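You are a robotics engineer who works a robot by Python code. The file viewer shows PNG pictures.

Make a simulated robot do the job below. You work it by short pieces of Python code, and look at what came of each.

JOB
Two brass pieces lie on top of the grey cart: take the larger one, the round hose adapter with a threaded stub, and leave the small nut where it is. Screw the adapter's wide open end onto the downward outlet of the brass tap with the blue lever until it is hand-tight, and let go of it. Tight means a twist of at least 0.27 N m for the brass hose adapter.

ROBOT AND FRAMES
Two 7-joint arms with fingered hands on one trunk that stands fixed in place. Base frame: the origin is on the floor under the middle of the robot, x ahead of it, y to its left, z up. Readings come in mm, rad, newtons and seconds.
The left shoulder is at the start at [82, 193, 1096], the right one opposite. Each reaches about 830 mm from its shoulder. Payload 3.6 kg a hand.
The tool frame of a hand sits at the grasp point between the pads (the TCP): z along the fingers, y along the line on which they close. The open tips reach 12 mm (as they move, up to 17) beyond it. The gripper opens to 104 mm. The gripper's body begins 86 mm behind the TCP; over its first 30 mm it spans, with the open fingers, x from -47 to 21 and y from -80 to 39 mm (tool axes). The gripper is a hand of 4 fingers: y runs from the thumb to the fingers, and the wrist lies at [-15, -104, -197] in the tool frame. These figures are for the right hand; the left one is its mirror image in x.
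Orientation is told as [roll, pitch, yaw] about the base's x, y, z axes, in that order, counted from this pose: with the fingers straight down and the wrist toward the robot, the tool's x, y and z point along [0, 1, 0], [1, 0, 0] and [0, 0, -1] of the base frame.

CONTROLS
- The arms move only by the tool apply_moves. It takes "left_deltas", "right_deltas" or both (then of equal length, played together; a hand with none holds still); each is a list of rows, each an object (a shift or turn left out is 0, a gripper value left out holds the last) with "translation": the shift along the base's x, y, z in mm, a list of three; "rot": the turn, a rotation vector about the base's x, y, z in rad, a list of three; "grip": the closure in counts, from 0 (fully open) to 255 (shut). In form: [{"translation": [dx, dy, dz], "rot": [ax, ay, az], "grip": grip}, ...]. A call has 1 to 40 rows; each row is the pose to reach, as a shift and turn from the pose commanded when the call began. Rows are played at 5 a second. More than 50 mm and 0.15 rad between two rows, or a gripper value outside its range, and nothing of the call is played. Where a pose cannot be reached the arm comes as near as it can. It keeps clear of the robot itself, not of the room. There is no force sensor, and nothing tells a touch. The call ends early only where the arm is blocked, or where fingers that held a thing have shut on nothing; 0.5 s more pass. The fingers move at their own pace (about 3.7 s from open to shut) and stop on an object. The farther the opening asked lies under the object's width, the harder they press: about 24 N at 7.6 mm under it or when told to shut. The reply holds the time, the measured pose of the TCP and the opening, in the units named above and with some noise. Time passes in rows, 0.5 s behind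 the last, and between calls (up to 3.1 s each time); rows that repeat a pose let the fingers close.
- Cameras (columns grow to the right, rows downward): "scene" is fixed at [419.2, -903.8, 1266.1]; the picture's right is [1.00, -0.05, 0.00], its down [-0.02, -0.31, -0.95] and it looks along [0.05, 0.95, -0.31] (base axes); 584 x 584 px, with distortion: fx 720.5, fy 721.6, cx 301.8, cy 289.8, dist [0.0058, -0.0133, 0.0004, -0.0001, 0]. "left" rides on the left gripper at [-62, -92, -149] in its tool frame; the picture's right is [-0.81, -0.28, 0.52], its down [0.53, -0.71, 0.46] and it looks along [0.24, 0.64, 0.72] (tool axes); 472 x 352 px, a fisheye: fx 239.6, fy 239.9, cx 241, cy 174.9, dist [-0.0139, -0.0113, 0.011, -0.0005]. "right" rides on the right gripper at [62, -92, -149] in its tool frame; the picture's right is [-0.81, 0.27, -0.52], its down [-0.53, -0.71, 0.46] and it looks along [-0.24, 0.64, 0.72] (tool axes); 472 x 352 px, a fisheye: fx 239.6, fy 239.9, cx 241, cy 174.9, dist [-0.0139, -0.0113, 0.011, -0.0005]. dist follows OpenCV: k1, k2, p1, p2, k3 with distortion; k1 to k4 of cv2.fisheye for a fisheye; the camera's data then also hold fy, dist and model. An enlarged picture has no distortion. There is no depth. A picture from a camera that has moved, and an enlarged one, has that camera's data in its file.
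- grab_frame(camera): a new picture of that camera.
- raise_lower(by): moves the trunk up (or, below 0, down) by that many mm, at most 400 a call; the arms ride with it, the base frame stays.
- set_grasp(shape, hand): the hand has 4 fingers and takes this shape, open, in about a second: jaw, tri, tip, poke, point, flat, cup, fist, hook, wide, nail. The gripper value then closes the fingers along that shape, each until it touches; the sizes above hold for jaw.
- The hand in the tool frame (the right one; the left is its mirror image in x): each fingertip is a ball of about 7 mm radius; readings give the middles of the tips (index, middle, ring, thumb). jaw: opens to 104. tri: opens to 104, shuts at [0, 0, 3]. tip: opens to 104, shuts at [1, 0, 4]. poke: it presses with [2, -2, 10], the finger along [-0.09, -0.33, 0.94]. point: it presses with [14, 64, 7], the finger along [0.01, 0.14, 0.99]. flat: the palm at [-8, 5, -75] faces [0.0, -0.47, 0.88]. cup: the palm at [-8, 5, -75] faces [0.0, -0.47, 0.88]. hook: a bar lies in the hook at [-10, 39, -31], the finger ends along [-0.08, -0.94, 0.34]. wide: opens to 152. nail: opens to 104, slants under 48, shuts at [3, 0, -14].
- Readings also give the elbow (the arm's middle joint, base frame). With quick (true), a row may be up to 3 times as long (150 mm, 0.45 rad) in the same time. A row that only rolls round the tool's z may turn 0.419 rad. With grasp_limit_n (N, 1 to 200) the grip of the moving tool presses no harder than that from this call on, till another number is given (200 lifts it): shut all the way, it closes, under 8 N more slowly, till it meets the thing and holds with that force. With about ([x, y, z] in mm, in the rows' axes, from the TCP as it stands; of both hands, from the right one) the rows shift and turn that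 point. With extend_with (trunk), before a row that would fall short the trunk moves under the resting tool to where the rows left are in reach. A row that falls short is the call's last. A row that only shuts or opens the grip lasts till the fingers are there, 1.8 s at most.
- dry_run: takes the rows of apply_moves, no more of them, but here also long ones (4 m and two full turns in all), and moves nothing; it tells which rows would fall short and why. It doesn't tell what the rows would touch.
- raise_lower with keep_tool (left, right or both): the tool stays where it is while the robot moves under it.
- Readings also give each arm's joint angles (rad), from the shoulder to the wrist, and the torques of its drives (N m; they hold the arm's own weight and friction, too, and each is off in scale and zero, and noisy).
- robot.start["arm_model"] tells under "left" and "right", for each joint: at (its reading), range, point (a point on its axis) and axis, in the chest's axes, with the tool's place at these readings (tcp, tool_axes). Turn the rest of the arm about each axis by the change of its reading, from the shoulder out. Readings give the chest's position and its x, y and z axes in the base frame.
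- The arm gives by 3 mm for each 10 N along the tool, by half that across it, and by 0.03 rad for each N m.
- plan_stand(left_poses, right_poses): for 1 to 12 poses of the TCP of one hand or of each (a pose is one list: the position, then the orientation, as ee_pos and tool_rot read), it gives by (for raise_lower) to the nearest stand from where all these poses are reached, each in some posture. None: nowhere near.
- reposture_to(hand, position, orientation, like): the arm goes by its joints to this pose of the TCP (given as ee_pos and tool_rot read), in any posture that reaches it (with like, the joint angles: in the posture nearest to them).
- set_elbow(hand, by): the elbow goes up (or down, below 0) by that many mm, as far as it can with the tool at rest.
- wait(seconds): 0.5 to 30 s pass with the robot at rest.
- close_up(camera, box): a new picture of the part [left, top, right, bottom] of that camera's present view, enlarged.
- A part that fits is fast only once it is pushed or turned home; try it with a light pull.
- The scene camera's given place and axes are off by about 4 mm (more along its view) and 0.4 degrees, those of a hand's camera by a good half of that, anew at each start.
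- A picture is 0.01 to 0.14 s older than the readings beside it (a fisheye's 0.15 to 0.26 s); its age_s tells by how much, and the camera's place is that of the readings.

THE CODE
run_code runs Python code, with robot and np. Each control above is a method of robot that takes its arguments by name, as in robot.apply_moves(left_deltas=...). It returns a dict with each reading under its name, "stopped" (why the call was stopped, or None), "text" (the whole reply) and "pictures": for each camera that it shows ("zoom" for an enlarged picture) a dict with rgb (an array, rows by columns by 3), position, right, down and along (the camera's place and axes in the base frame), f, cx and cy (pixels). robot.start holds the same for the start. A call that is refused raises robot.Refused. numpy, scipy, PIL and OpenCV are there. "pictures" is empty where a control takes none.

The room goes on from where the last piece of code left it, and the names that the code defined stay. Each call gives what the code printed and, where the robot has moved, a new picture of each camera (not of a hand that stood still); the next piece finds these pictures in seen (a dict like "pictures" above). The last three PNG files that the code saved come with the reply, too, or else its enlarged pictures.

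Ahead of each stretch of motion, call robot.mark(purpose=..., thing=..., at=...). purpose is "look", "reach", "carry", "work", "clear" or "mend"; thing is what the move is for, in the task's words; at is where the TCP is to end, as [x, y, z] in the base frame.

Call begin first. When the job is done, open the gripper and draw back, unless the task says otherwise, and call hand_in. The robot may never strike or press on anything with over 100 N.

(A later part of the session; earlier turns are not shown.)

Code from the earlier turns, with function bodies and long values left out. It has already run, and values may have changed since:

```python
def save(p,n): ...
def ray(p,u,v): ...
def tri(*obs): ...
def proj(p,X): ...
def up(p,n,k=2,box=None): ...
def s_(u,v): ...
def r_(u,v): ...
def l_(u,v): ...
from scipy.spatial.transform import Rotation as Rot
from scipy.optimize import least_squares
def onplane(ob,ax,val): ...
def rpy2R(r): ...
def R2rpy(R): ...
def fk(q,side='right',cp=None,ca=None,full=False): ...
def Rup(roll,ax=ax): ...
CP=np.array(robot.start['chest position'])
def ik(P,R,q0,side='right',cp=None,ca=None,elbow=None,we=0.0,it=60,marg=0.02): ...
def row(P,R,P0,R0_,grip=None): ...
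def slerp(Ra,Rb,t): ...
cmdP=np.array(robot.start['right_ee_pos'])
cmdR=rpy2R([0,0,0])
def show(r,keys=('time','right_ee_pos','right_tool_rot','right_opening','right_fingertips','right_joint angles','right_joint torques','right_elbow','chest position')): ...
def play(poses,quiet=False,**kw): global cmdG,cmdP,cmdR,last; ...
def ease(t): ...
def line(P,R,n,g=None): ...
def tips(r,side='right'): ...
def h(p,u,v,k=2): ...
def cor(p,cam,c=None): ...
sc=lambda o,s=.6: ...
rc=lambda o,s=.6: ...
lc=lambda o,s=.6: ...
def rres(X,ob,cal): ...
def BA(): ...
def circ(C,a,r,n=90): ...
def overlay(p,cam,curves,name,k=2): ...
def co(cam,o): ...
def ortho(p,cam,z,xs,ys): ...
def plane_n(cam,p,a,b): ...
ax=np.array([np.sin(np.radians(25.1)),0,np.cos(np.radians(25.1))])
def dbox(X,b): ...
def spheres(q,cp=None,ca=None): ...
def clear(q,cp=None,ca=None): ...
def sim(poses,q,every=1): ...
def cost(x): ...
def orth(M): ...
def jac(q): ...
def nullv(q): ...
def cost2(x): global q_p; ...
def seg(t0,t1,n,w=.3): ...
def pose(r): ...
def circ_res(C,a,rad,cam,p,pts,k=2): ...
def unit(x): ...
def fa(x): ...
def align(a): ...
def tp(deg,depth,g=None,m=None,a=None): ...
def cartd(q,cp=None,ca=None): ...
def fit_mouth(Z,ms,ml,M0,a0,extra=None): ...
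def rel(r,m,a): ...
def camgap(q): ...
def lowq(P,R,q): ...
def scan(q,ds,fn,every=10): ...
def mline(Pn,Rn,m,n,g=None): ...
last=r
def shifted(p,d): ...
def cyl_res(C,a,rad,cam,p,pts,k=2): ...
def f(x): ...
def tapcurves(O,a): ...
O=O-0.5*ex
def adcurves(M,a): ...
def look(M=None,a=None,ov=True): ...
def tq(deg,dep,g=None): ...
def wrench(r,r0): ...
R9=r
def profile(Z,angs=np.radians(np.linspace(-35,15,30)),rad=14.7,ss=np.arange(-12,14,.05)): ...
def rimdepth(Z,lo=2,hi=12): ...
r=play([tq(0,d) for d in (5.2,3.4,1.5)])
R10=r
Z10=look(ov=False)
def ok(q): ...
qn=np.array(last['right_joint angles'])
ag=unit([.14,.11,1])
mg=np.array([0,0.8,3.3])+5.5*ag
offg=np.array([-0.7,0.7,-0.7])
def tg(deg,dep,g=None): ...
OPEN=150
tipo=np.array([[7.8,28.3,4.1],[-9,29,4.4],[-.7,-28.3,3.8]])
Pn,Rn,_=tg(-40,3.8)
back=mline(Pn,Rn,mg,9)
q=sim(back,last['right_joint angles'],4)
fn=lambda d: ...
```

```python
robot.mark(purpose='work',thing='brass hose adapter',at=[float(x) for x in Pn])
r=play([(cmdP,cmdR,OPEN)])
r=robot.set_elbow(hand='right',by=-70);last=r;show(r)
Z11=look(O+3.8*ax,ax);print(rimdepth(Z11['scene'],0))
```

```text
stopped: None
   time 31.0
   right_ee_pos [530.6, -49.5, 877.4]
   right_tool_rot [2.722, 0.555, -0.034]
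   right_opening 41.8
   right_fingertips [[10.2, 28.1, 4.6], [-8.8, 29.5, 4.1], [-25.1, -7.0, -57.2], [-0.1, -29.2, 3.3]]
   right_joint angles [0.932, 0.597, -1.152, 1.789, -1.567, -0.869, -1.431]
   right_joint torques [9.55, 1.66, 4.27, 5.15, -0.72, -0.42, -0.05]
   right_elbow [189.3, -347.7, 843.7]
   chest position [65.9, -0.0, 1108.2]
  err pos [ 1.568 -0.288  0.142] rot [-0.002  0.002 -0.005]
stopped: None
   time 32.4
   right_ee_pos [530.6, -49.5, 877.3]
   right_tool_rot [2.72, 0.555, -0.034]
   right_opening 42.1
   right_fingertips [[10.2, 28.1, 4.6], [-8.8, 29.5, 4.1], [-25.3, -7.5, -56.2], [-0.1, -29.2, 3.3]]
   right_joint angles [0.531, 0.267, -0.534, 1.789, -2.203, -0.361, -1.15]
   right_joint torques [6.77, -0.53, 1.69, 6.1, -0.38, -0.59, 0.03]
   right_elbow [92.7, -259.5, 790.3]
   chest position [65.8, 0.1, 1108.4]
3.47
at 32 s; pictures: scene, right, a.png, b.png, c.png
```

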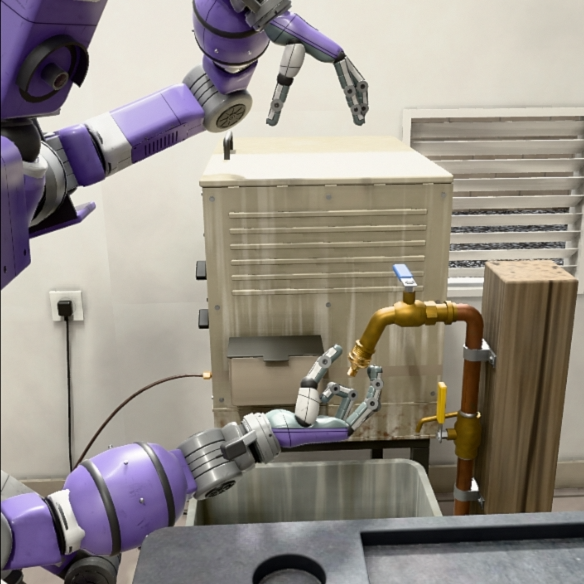

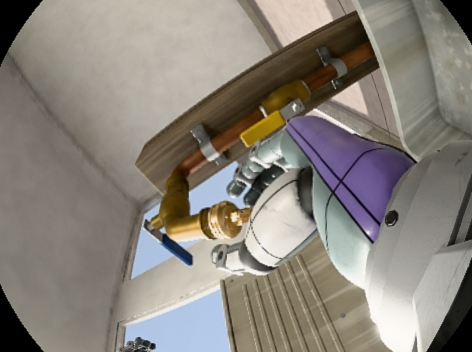

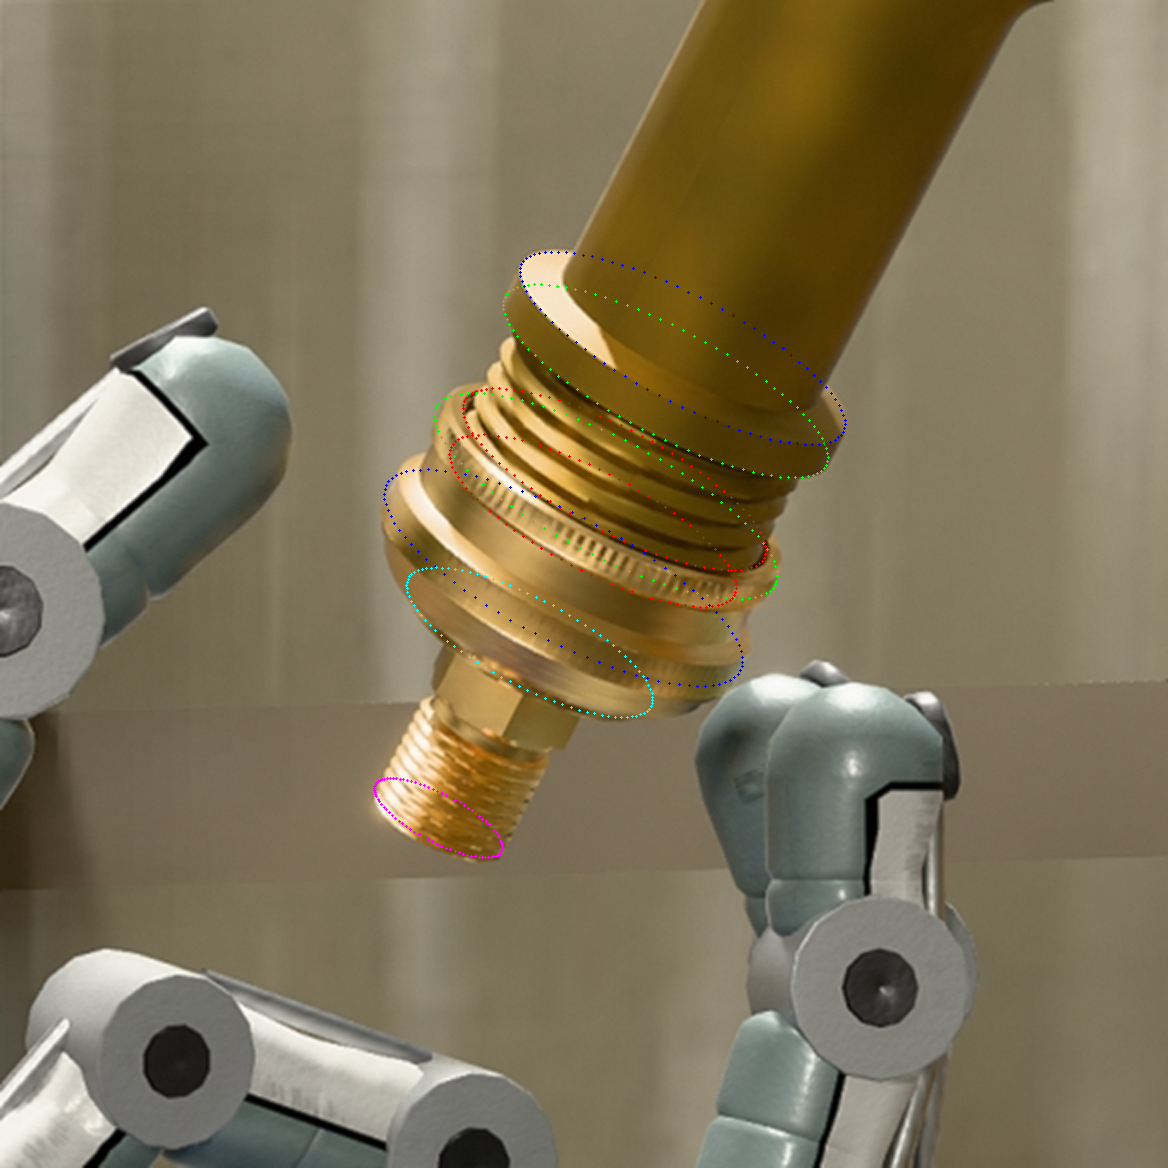

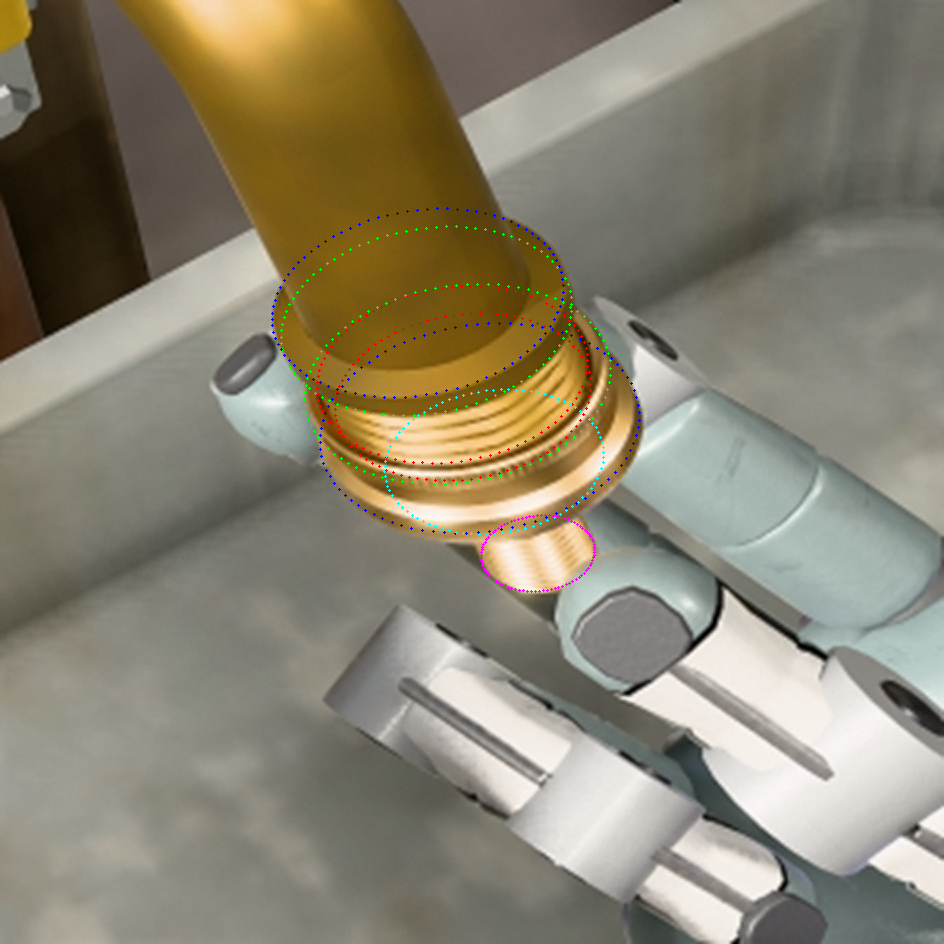

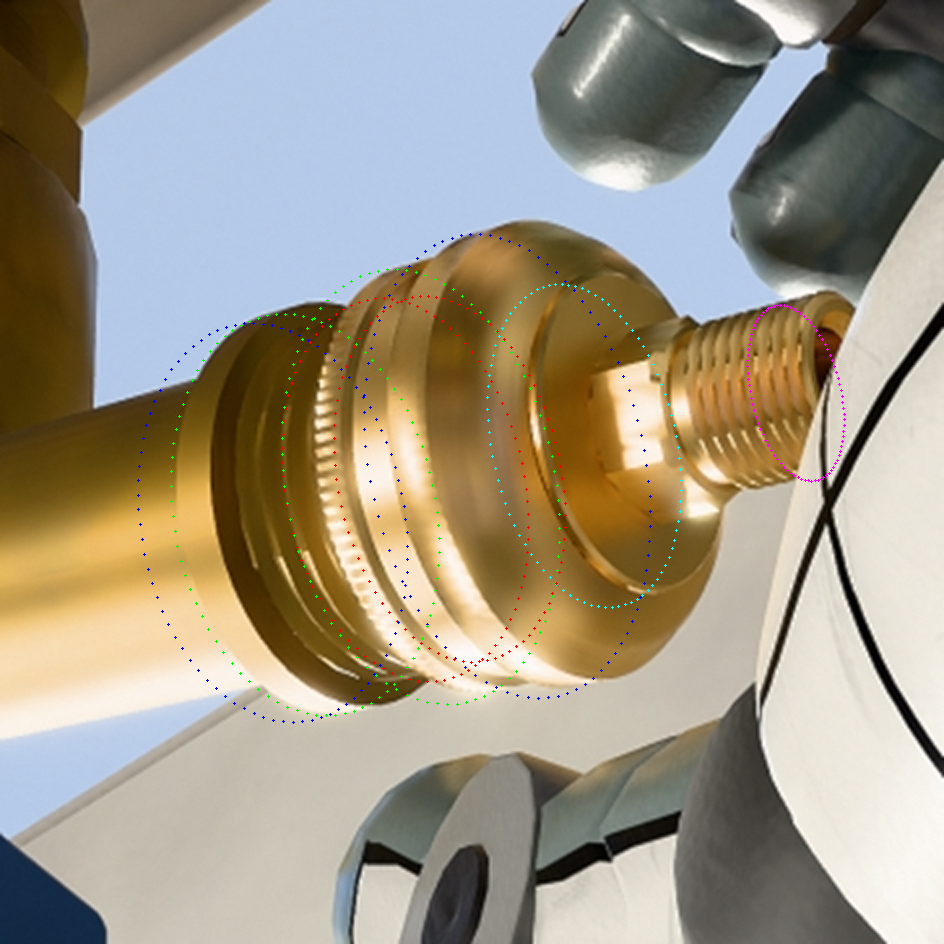

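```python
R11=last
print(proj(cor(Z11['scene'],'scene'),tips(R11))*2+.5, proj(cor(Z11['right'],'right'),tips(R11))*2+.5)
offg=np.array([-1.8,0.6,-1.3])
for tl in ([.10,.07],[.14,.09]):
    ag=unit(tl+[1]);mg=np.array([0,0.8,3.3])+5.5*ag
    Pn,Rn,_=tg(-38,3.8);q=sim(mline(Pn,Rn,mg,9),last['right_joint angles'],8);print(camgap(q))
    qe=scan(q,range(-35,116,5),lambda d:tg(d,4),10);scan(qe,range(110,-41,-5),lambda d:tg(d,4),40)
```

```text
[[ 855.058  780.166]
 [ 787.615  778.531]
 [ -16.113 1222.463]
 [ 186.327  439.722]] [[ 599.746   97.372]
 [ 820.946  214.231]
 [1548.774  501.423]
 [ 462.529  912.646]]
0 [529. -49. 877.] [ 0.53  0.25 -0.54  1.78 -2.21 -0.39 -1.16] 0.0 el [  94. -257.  791.] {'tap': 35}
8 [534. -51. 884.] [ 0.65 -0.15 -0.46  1.32 -2.46 -1.05 -1.42] 0.0 el [ 132. -133.  793.] {'rimN': 50, 'tap': 29}
5.915157808853635
-30 [ 0.63 -0.1  -0.5   1.37 -2.43 -0.97 -1.33] [ 127. -149.  790.] [374. -10. 733.] cart 200 cam 11 box 99
-20 [ 0.63 -0.02 -0.54  1.43 -2.39 -0.9  -1.19] [ 125. -171.  787.] [369. -25. 735.] cart 183 cam 18 box 114
-10 [ 0.64  0.06 -0.59  1.48 -2.36 -0.84 -1.04] [ 126. -195.  787.] [366. -40. 737.] cart 163 cam 23 box 130
0 [ 0.66  0.14 -0.65  1.51 -2.34 -0.81 -0.88] [ 133. -220.  789.] [366. -56. 737.] cart 141 cam 26 box 146
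10 [ 0.7   0.23 -0.71  1.52 -2.33 -0.8  -0.7 ] [ 143. -244.  794.] [368. -72. 736.] cart 118 cam 30 box 144
20 [ 0.75  0.31 -0.79  1.51 -2.33 -0.82 -0.5 ] [ 156. -267.  802.] [372. -87. 734.] cart 94 cam 34 box 140
30 [ 0.81  0.37 -0.87  1.49 -2.35 -0.86 -0.3 ] [ 171. -285.  811.] [ 379. -101.  731.] cart 72 cam 38 box 137
40 [ 0.88  0.42 -0.96  1.46 -2.38 -0.92 -0.08] [ 187. -299.  822.] [ 388. -113.  726.] cart 53 cam 43 box 135
50 [ 0.95  0.45 -1.04  1.41 -2.42 -1.    0.13] [ 203. -307.  831.] [ 399. -124.  721.] cart 38 cam 48 box 133
60 [ 1.01  0.46 -1.11  1.34 -2.46 -1.1   0.33] [ 218. -309.  840.] [ 411. -132.  716.] cart 27 cam 54 box 131
70 [ 1.07  0.46 -1.18  1.26 -2.49 -1.21  0.53] [ 233. -306.  847.] [ 424. -138.  709.] cart 20 cam 59 box 130
80 [ 1.13  0.43 -1.23  1.16 -2.53 -1.33  0.71] [ 246. -298.  852.] [ 438. -141.  703.] cart 17 cam 63 box 130
90 [ 1.17  0.39 -1.27  1.05 -2.55 -1.46  0.89] [ 259. -286.  856.] [ 453. -142.  696.] cart 19 cam 67 box 130
100 [ 1.21  0.33 -1.3   0.93 -2.56 -1.61  1.07] [ 271. -269.  858.] [ 467. -139.  689.] cart 24 cam 70 box 131
110 [ 1.25  0.26 -1.33  0.78 -2.56 -1.76  1.25] [ 282. -246.  861.] [ 481. -134.  683.] cart 38 cam 71 box 132
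80 [ 1.13  0.43 -1.23  1.16 -2.52 -1.33  0.71] [ 247. -298.  852.] [ 438. -141.  703.] cart 17 cam 63 box 130
40 [ 0.88  0.43 -0.96  1.46 -2.37 -0.93 -0.09] [ 188. -300.  822.] [ 388. -113.  726.] cart 52 cam 43 box 135
0 [ 0.66  0.15 -0.66  1.51 -2.32 -0.82 -0.89] [ 134. -222.  789.] [366. -56. 737.] cart 139 cam 26 box 146
-40 [ 0.66 -0.15 -0.46  1.3  -2.46 -1.07 -1.46] [ 134. -132.  794.] [382.   4. 729.] cart 212 cam 4 box 86
0 [529. -49. 877.] [ 0.53  0.26 -0.54  1.78 -2.21 -0.39 -1.16] 0.0 el [  94. -257.  791.] {'tap': 35}
8 [534. -51. 884.] [ 0.64 -0.12 -0.47  1.34 -2.47 -1.01 -1.44] 0.0 el [ 129. -142.  791.] {'rimN': 49, 'tap': 29}
8.68535026932851
-30 [ 0.63 -0.07 -0.5   1.39 -2.44 -0.95 -1.33] [ 126. -158.  789.] [373. -19. 732.] cart 192 cam 14 box 108
-20 [ 0.63  0.01 -0.55  1.44 -2.4  -0.88 -1.19] [ 125. -180.  787.] [369. -34. 734.] cart 174 cam 19 box 123
-10 [ 0.65  0.09 -0.6   1.48 -2.37 -0.84 -1.04] [ 129. -204.  787.] [368. -49. 734.] cart 153 cam 23 box 138
0 [ 0.68  0.17 -0.66  1.5  -2.35 -0.82 -0.87] [ 137. -228.  791.] [369. -64. 734.] cart 131 cam 26 box 151
10 [ 0.72  0.25 -0.73  1.5  -2.35 -0.82 -0.68] [ 149. -252.  797.] [372. -79. 732.] cart 108 cam 30 box 147
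20 [ 0.77  0.32 -0.81  1.49 -2.36 -0.85 -0.48] [ 163. -272.  805.] [378. -93. 730.] cart 86 cam 33 box 143
30 [ 0.84  0.38 -0.89  1.46 -2.38 -0.9  -0.27] [ 178. -288.  814.] [ 385. -106.  726.] cart 65 cam 38 box 139
40 [ 0.91  0.42 -0.98  1.41 -2.41 -0.97 -0.07] [ 194. -298.  824.] [ 395. -117.  722.] cart 49 cam 43 box 136
50 [ 0.97  0.44 -1.05  1.36 -2.45 -1.05  0.14] [ 210. -304.  833.] [ 406. -126.  716.] cart 36 cam 48 box 133
60 [ 1.04  0.45 -1.12  1.28 -2.48 -1.15  0.34] [ 224. -304.  841.] [ 419. -133.  711.] cart 27 cam 53 box 131
70 [ 1.09  0.43 -1.18  1.2  -2.52 -1.26  0.53] [ 238. -298.  847.] [ 432. -137.  704.] cart 22 cam 58 box 130
80 [ 1.14  0.4  -1.23  1.1  -2.54 -1.39  0.71] [ 252. -289.  851.] [ 446. -139.  698.] cart 22 cam 63 box 129
90 [ 1.19  0.35 -1.27  0.98 -2.56 -1.52  0.89] [ 264. -274.  855.] [ 460. -138.  691.] cart 23 cam 66 box 128
100 [ 1.22  0.29 -1.3   0.85 -2.57 -1.67  1.07] [ 275. -255.  858.] [ 473. -134.  685.] cart 32 cam 69 box 128
110 [ 1.26  0.21 -1.32  0.69 -2.56 -1.82  1.25] [ 285. -230.  861.] [ 486. -128.  679.] cart 51 cam 70 box 129
80 [ 1.14  0.4  -1.23  1.1  -2.54 -1.39  0.71] [ 252. -289.  852.] [ 446. -139.  698.] cart 22 cam 63 box 129
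40 [ 0.91  0.42 -0.98  1.41 -2.4  -0.97 -0.07] [ 195. -299.  825.] [ 395. -117.  722.] cart 48 cam 42 box 136
0 [ 0.68  0.18 -0.68  1.5  -2.34 -0.83 -0.88] [ 139. -230.  791.] [369. -64. 734.] cart 129 cam 26 box 151
-40 [ 0.65 -0.13 -0.47  1.33 -2.46 -1.04 -1.47] [ 131. -140.  792.] [379.  -5. 729.] cart 205 cam 7 box 95
at 32 s; pictures: none, as the robot has not moved
```

```python
ag=unit([.14,.08,1]);mg=np.array([0,0.8,3.3])+5.5*ag;offg=np.array([-1.5,0.6,-1.4])
Pn,Rn,_=tg(-38,3.8)
robot.mark(purpose='work',thing='brass hose adapter',at=[float(x) for x in Pn])
r=play(mline(Pn,Rn,mg,9));R12=r;print(camgap(r['right_joint angles']))
Z12=look(ov=False);print(rimdepth(Z12['scene'],0))
P,R=pose(r);overlay(Z12['right'],'right',adcurves(P+R@mg,R@ag),'c.png')
scan(np.array(r['right_joint angles']),range(-35,116,5),lambda d:tg(d,4),20);
```

```text
stopped: None
   time 34.5
   right_ee_pos [535.0, -51.3, 882.6]
   right_tool_rot [2.727, 0.272, -0.686]
   right_opening 42.1
   right_fingertips [[10.2, 28.1, 4.6], [-8.8, 29.5, 4.1], [-25.3, -7.5, -56.2], [-0.1, -29.2, 3.3]]
   right_joint angles [0.712, -0.005, -0.653, 1.351, -2.211, -1.117, -1.576]
   right_joint torques [9.5, -5.15, 0.63, 5.52, -0.7, -0.22, -0.06]
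   right_elbow [146.2, -172.2, 789.6]
   chest position [65.9, -0.1, 1108.0]
  err pos [ 0.609 -0.568 -1.024] rot [ 0.001  0.006 -0.001]
2.4925406598291033
3.47
-20 [ 0.71  0.12 -0.73  1.45 -2.15 -0.99 -1.33] [ 147. -211.  791.] [368. -33. 735.] cart 149 cam 10 box 122
0 [ 0.76  0.27 -0.83  1.51 -2.13 -0.92 -0.99] [ 159. -255.  800.] [367. -64. 736.] cart 109 cam 20 box 151
20 [ 0.86  0.4  -0.97  1.5  -2.17 -0.93 -0.58] [ 182. -291.  817.] [376. -94. 731.] cart 69 cam 28 box 143
40 [ 0.99  0.47 -1.12  1.42 -2.26 -1.02 -0.15] [ 211. -311.  837.] [ 394. -118.  723.] cart 36 cam 39 box 137
60 [ 1.11  0.48 -1.26  1.29 -2.36 -1.19  0.28] [ 238. -312.  853.] [ 418. -135.  712.] cart 15 cam 51 box 132
80 [ 1.2   0.42 -1.36  1.1  -2.44 -1.42  0.66] [ 263. -294.  862.] [ 446. -141.  699.] cart 12 cam 61 box 129
100 [ 1.27  0.3  -1.42  0.85 -2.48 -1.69  1.03] [ 283. -258.  866.] [ 474. -136.  686.] cart 27 cam 68 box 129
at 35 s; pictures: scene, right, a.png, b.png, c.png
```

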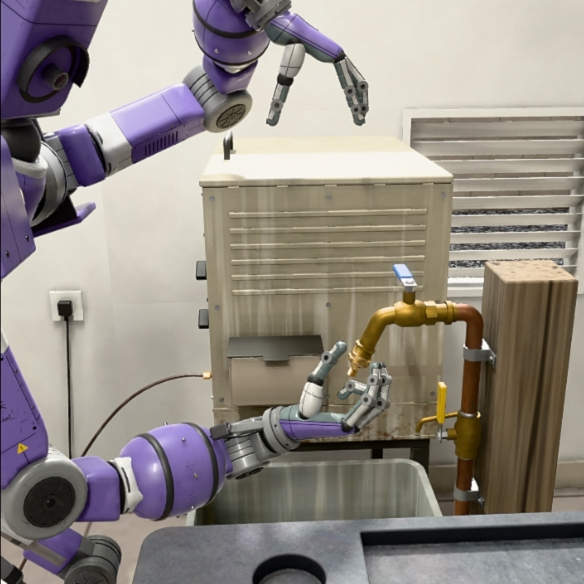

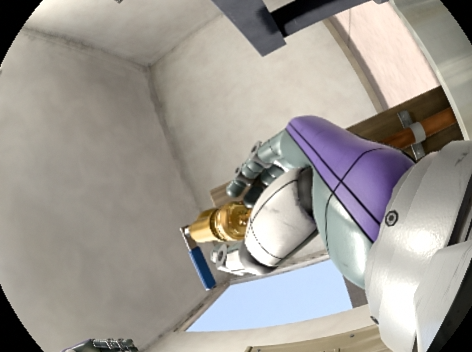

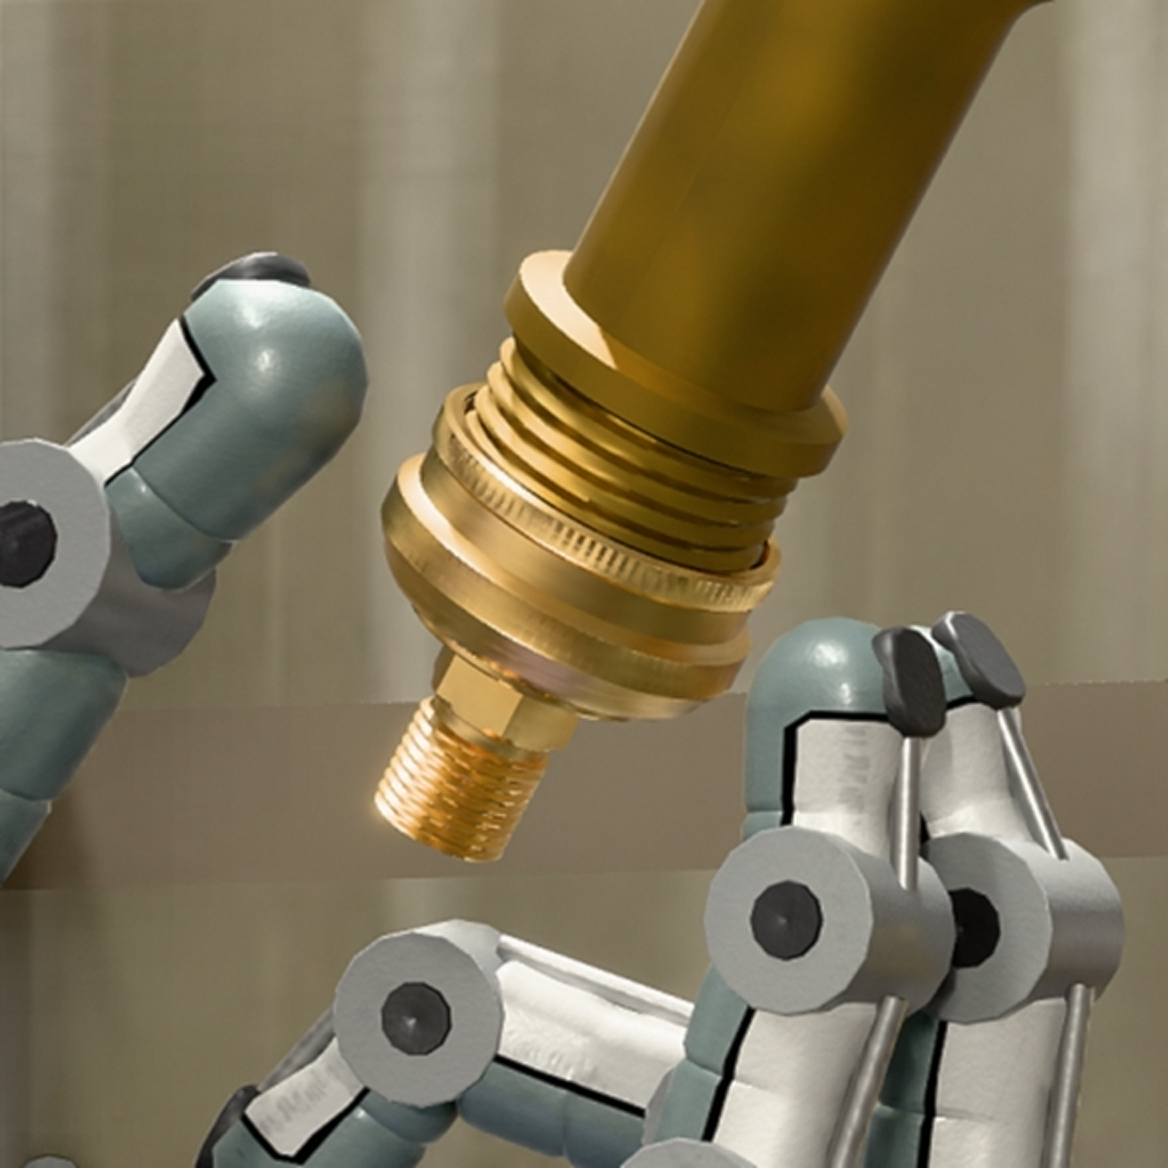

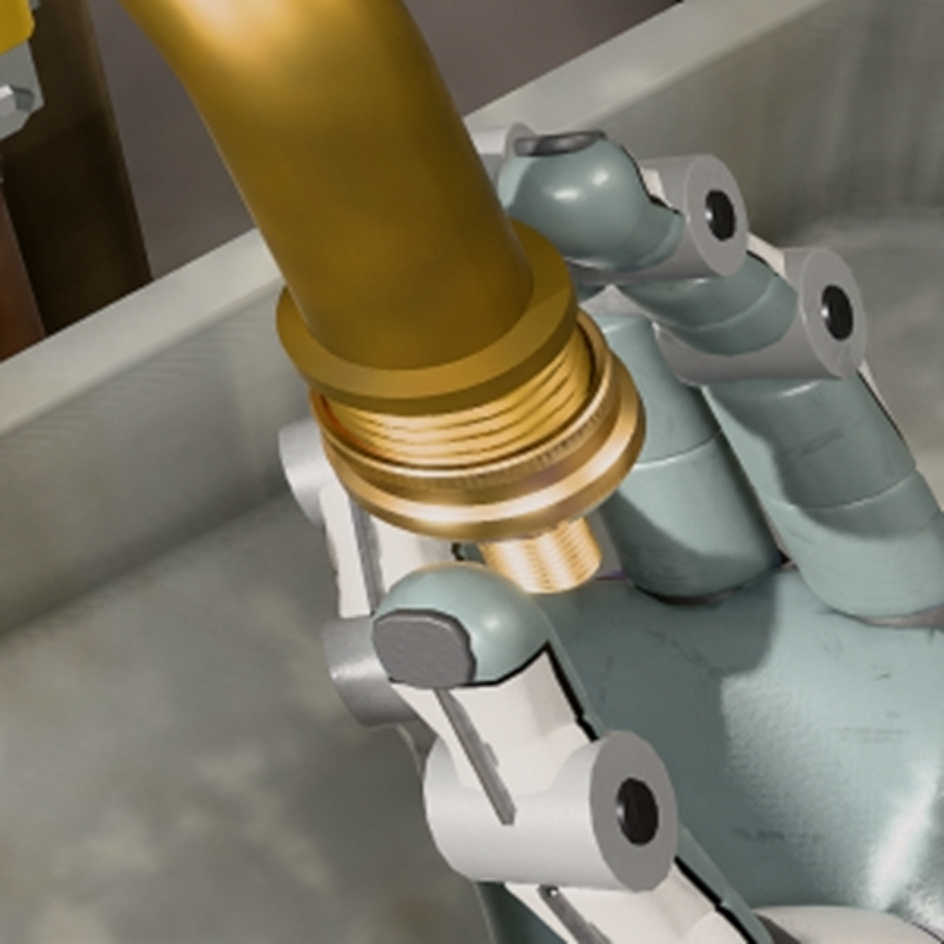

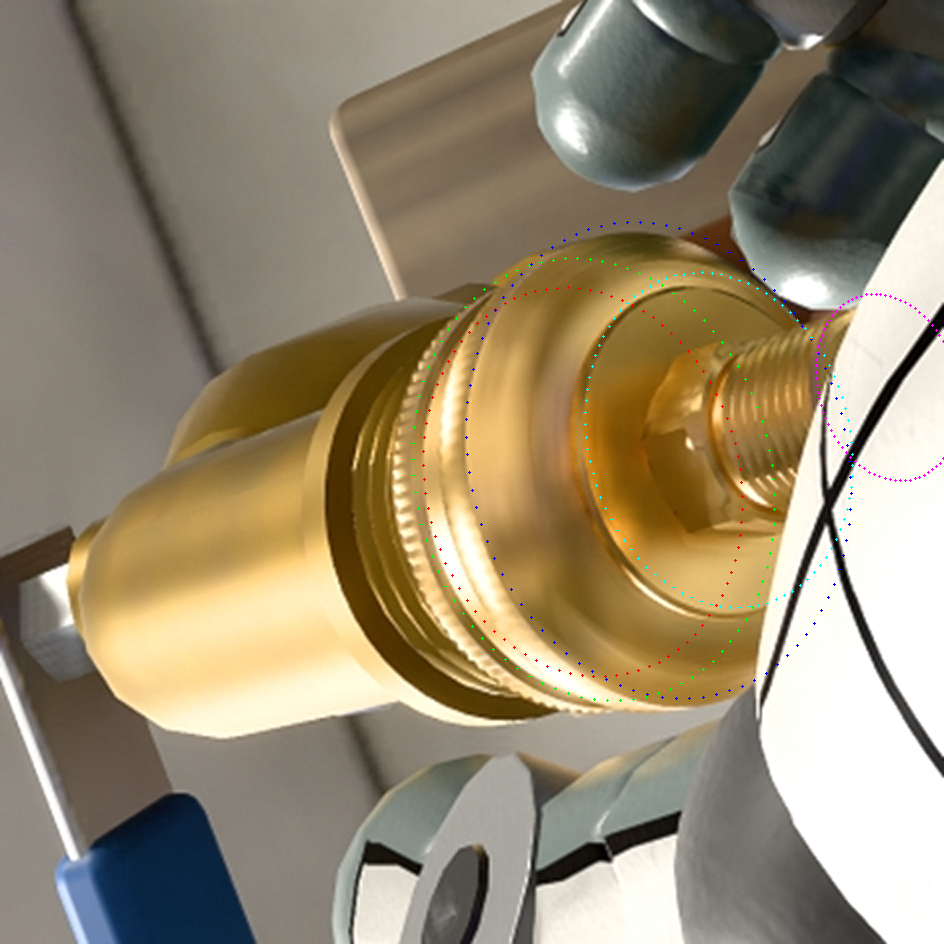

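```python
def with_j2(P,R,q,val,cp):
    s=least_squares(lambda x:np.r_[(fk(x,cp=cp)[0]-P)/100,Rot.from_matrix(fk(x,cp=cp)[1]@R.T).as_rotvec(),x[1]-val],q);return s.x
for dz in (25,0,-50,-100):
  cp=CP+[0,0,dz]
  for d0 in (-38,-20,-5):
    q=with_j2(*tg(d0,5)[:2],last['right_joint angles'],0.0,cp);out=[]
    for d in range(d0,150,4):
        q,ep,er,pts=ik(*tg(d,5)[:2],q,cp=cp,marg=0.02)
        if ep>.5 or q[5]<-1.92: break
        out.append((cartd(q,cp),d))
    print(dz,d0,'end',out[-1][1],'min cart',np.round(min(out)),'first<30',[d for c,d in out if c<30][:1])
```

```text
25 -38 end 106 min cart [22. 66.] first<30 [50]
25 -20 end 104 min cart [31. 72.] first<30 []
25 -5 end 107 min cart [41. 71.] first<30 []
0 -38 end 114 min cart [12. 70.] first<30 [46]
0 -20 end 112 min cart [19. 76.] first<30 [56]
0 -5 end 115 min cart [30. 79.] first<30 [75]
-50 -38 end 130 min cart [-11.  94.] first<30 [42]
-50 -20 end 128 min cart [-3. 96.] first<30 [48]
-50 -5 end 131 min cart [ 7. 99.] first<30 [55]
-100 -38 end 142 min cart [-27. 102.] first<30 [42]
-100 -20 end 144 min cart [-23. 104.] first<30 [48]
-100 -5 end 147 min cart [-17. 107.] first<30 [51]
at 35 s; pictures: none, as the robot has not moved
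```

```python
for dz in (30,40,50):
    q=np.array(last['right_joint angles'])
    for z in np.linspace(0,dz,8): q=ik(cmdP,cmdR,q,cp=CP+[0,0,z])[0]
    cp=CP+[0,0,dz];print(dz,q.round(2),round(camgap(q)));out=[]
    for d in range(-38,150,4):
        q,ep,er,pts=ik(*tg(d,5)[:2],q,cp=cp,marg=0.02)
        if ep>.5 or q[5]<-1.92: break
        out.append((cartd(q,cp),d))
    print('   end',out[-1][1],q.round(2),'min cart',np.round(min(out)))
```

```text
30 [ 0.74 -0.02 -0.67  1.2  -2.24 -1.2  -1.48] -6
   end 102 [ 1.28  0.07 -1.41  0.36 -2.47 -1.96  1.27] min cart [25. 66.]
40 [ 0.75 -0.02 -0.68  1.15 -2.25 -1.23 -1.45] -9
   end 98 [ 1.27  0.02 -1.4   0.24 -2.47 -1.99  1.24] min cart [30. 66.]
50 [ 0.76 -0.03 -0.68  1.1  -2.25 -1.26 -1.42] -12
   end 94 [ 1.27 -0.07 -1.37  0.05 -2.47 -1.99  1.25] min cart [36. 62.]
at 35 s; pictures: none, as the robot has not moved
```

```python
PITCH=2.12;dep=3.9+0.6
def turn(d0,d1,step=7.5,close=False,**kw):
    global dep
    n=int(np.ceil(abs(d1-d0)/step));u=np.linspace(0,1,n+1)[1:];u=.8*u+.2*ease(u)
    ps=([tg(d0,dep,255)] if close else [])+[tg(d0+(d1-d0)*x,dep+PITCH*(d1-d0)*x/360,255) for x in u]
    if close: ps[0]=(cmdP,cmdR,255)
    dep+=PITCH*(d1-d0)/360
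    robot.mark(purpose='work',thing='brass hose adapter',at=[float(x) for x in ps[-1][0]])
    return play(ps,**kw)
r=turn(-38,20,close=True,grasp_limit_n=12)
r=robot.set_elbow(hand='right',by=-30);last=r;show(r)
Z13=look(ov=False);print(rimdepth(Z13['scene'],0))
scan(np.array(r['right_joint angles']),range(20,116,5),lambda d:tg(d,5),10);
```

```text
stopped: None
   time 37.7
   right_ee_pos [536.8, -52.0, 883.2]
   right_tool_rot [-3.123, 0.336, 0.377]
   right_opening 20.3
   right_fingertips [[9.0, 16.9, 4.1], [-8.4, 17.1, 3.9], [-25.1, -5.8, -64.9], [-0.2, -20.6, 2.4]]
   right_joint angles [0.86, 0.396, -0.962, 1.501, -2.164, -0.916, -0.586]
   right_joint torques [9.98, 0.52, 2.72, 6.03, -1.05, -1.09, -0.02]
   right_elbow [179.0, -291.2, 815.5]
   chest position [66.5, -0.8, 1107.5]
  err pos [ 1.642 -0.684 -1.215] rot [-0.001  0.005  0.002]
stopped: None
   time 38.8
   right_ee_pos [536.8, -51.6, 883.6]
   right_tool_rot [-3.124, 0.336, 0.377]
   right_opening 20.3
   right_fingertips [[9.0, 16.9, 4.1], [-8.4, 17.1, 3.9], [-25.1, -5.8, -64.9], [-0.2, -20.6, 2.4]]
   right_joint angles [0.663, 0.204, -0.59, 1.501, -2.665, -0.721, -0.288]
   right_joint torques [8.6, -2.41, 1.2, 7.25, -0.85, -1.5, -0.13]
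   right_elbow [133.8, -239.1, 791.3]
   chest position [66.5, -0.3, 1108.7]
3.8
20 [ 0.66  0.2  -0.59  1.5  -2.67 -0.73 -0.29] [ 134. -240.  792.] [377. -94. 732.] cart 114 cam 42 box 143
30 [ 0.72  0.28 -0.68  1.47 -2.66 -0.79 -0.1 ] [ 151. -262.  799.] [ 385. -107.  728.] cart 90 cam 45 box 140
40 [ 0.79  0.34 -0.76  1.43 -2.66 -0.87  0.08] [ 168. -278.  808.] [ 395. -118.  724.] cart 68 cam 49 box 137
50 [ 0.86  0.38 -0.85  1.37 -2.67 -0.96  0.27] [ 186. -288.  817.] [ 406. -128.  719.] cart 51 cam 53 box 134
60 [ 0.93  0.39 -0.92  1.29 -2.69 -1.07  0.45] [ 203. -291.  825.] [ 419. -135.  713.] cart 40 cam 58 box 132
70 [ 0.99  0.39 -0.99  1.21 -2.7  -1.2   0.63] [ 219. -289.  832.] [ 432. -139.  706.] cart 34 cam 62 box 130
80 [ 1.05  0.37 -1.04  1.11 -2.72 -1.33  0.8 ] [ 235. -281.  838.] [ 447. -141.  700.] cart 33 cam 66 box 129
90 [ 1.11  0.33 -1.08  0.99 -2.73 -1.47  0.97] [ 249. -269.  843.] [ 461. -140.  693.] cart 37 cam 69 box 129
100 [ 1.16  0.27 -1.12  0.85 -2.73 -1.62  1.14] [ 263. -251.  848.] [ 475. -136.  686.] cart 41 cam 71 box 129
110 [ 1.21  0.19 -1.14  0.69 -2.72 -1.79  1.31] [ 277. -227.  854.] [ 488. -130.  680.] cart 56 cam 71 box 130
at 39 s; pictures: scene, right, a.png, b.png, c.png
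```

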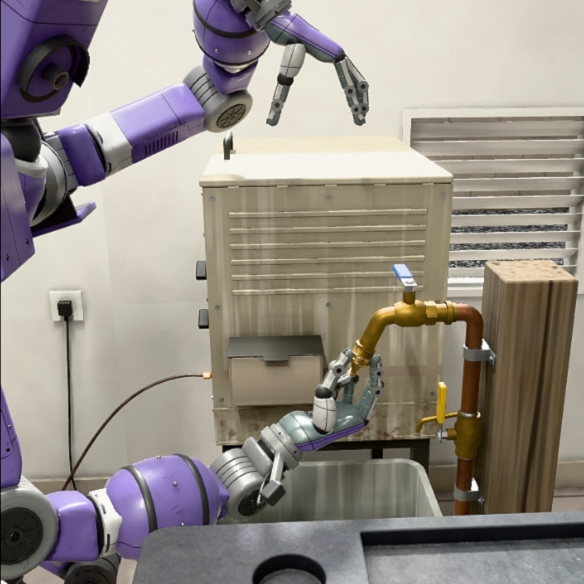

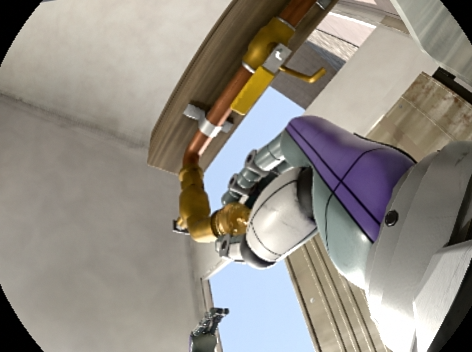

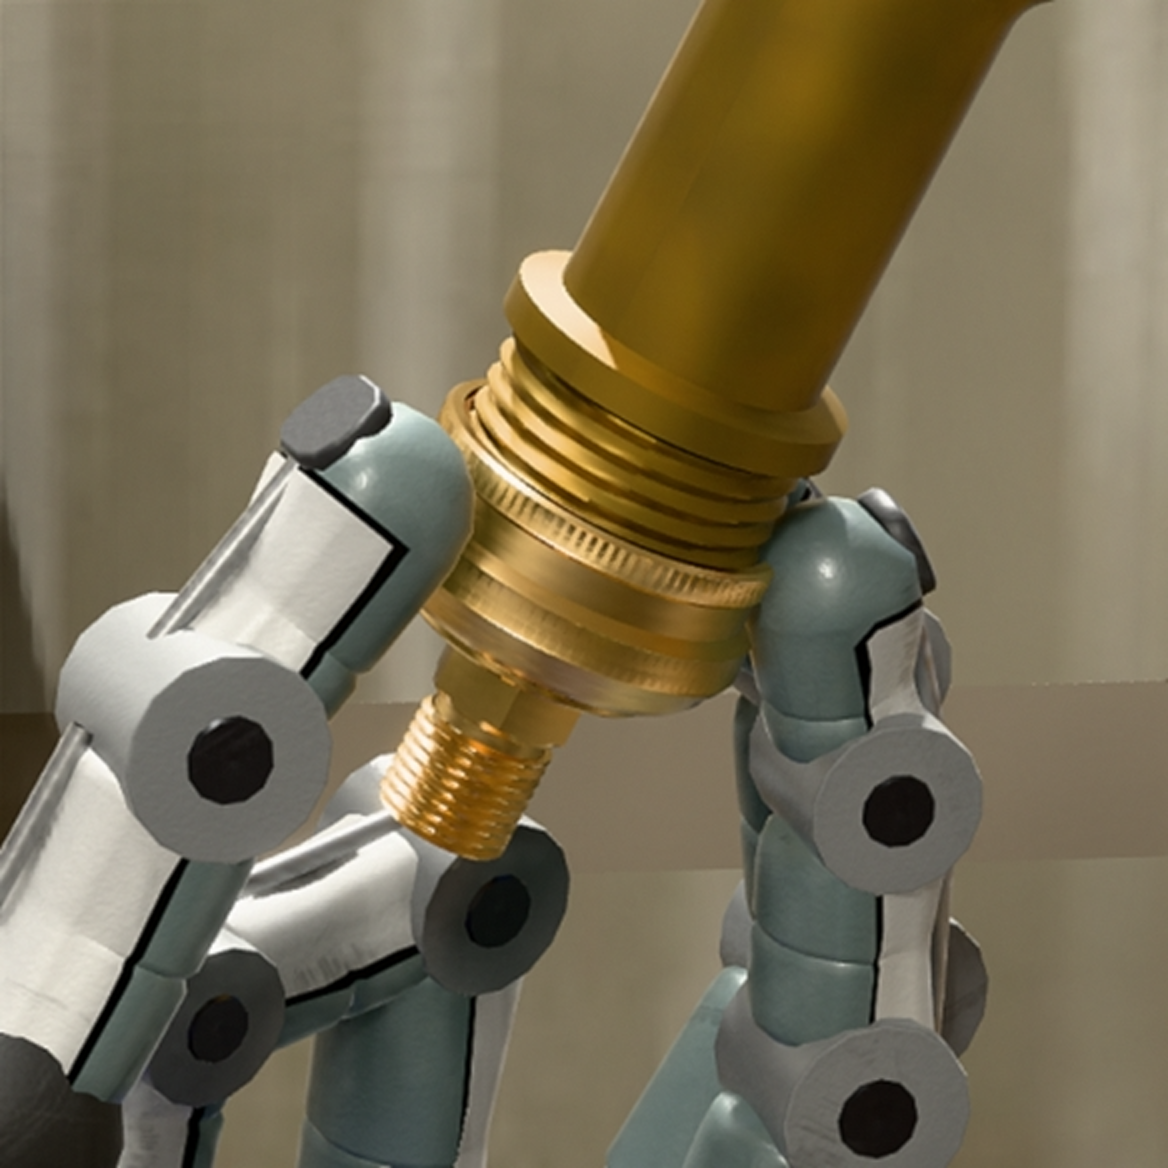

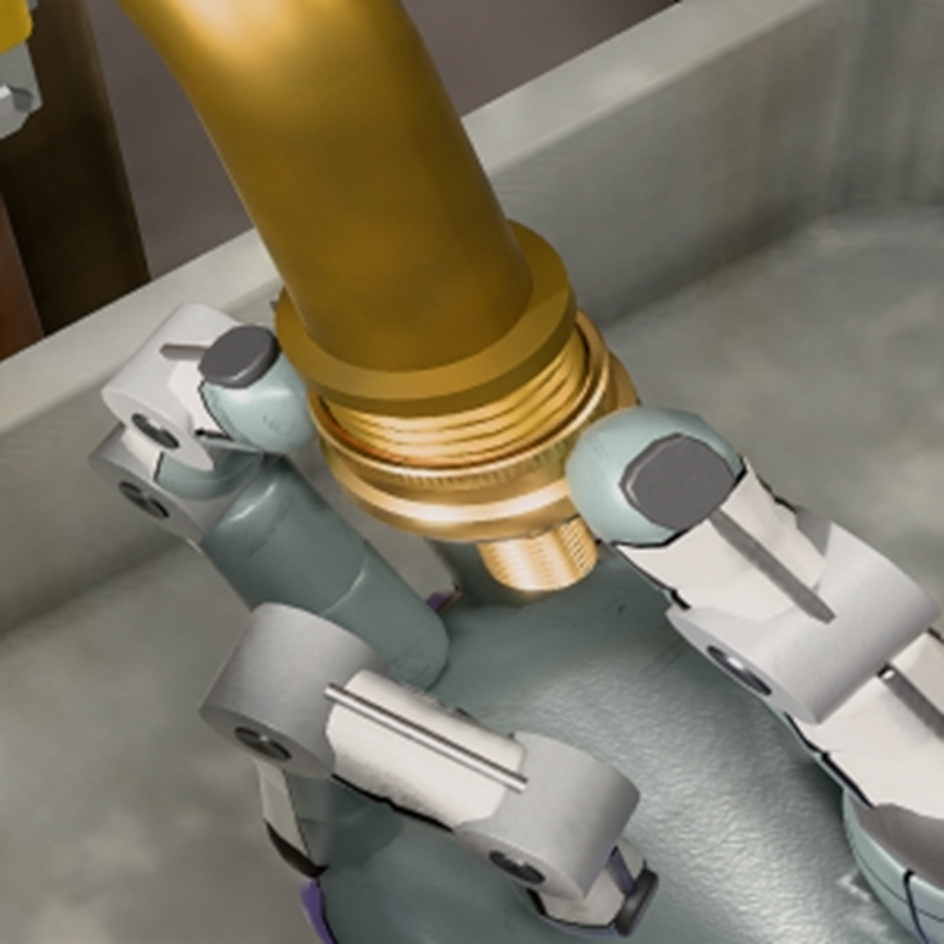

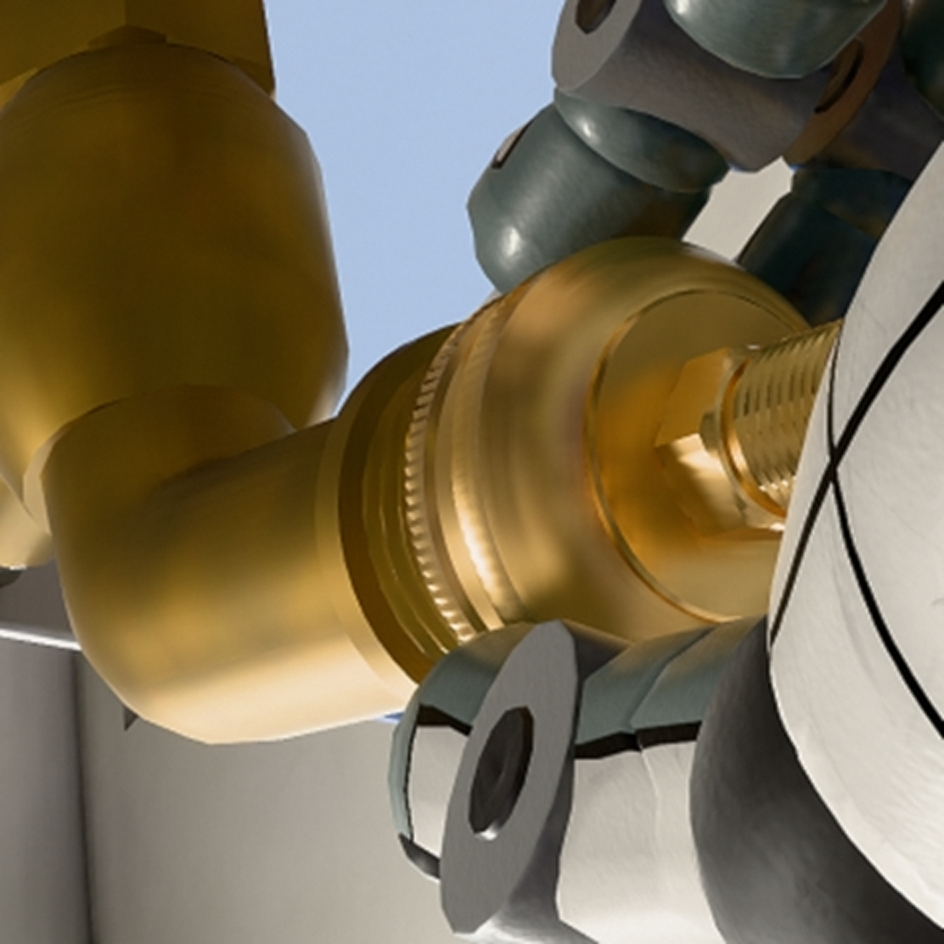

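```python
dep-=0.6
r=turn(20,110);print(cartd(r['right_joint angles']),clear(r['right_joint angles']))
Z14=look(ov=False);print(rimdepth(Z14['scene'],0))
```

```text
stopped: None
   time 41.6
   right_ee_pos [536.7, -49.0, 884.4]
   right_tool_rot [-2.859, -0.212, 1.871]
   right_opening 20.0
   right_fingertips [[9.4, 16.5, 3.8], [-8.2, 17.8, 3.6], [-25.9, -4.1, -66.4], [1.9, -19.1, 3.1]]
   right_joint angles [1.278, 0.209, -1.351, 0.675, -2.541, -1.827, 1.26]
   right_joint torques [13.79, 0.23, 3.78, 1.97, 0.57, -1.39, -0.11]
   right_elbow [290.3, -226.5, 863.3]
   chest position [66.2, -0.1, 1108.7]
  err pos [0.699 2.047 0.457] rot [-0.008 -0.001  0.01 ]
50.34707705237662 {'cart': 43, 'cab': 187, 'box': 130, 'rimN': 94, 'rimR': 52, 'rimL': 189, 'post': 38, 'tap': 28}
4.91
at 42 s; pictures: scene, right, a.png, b.png, c.png
```

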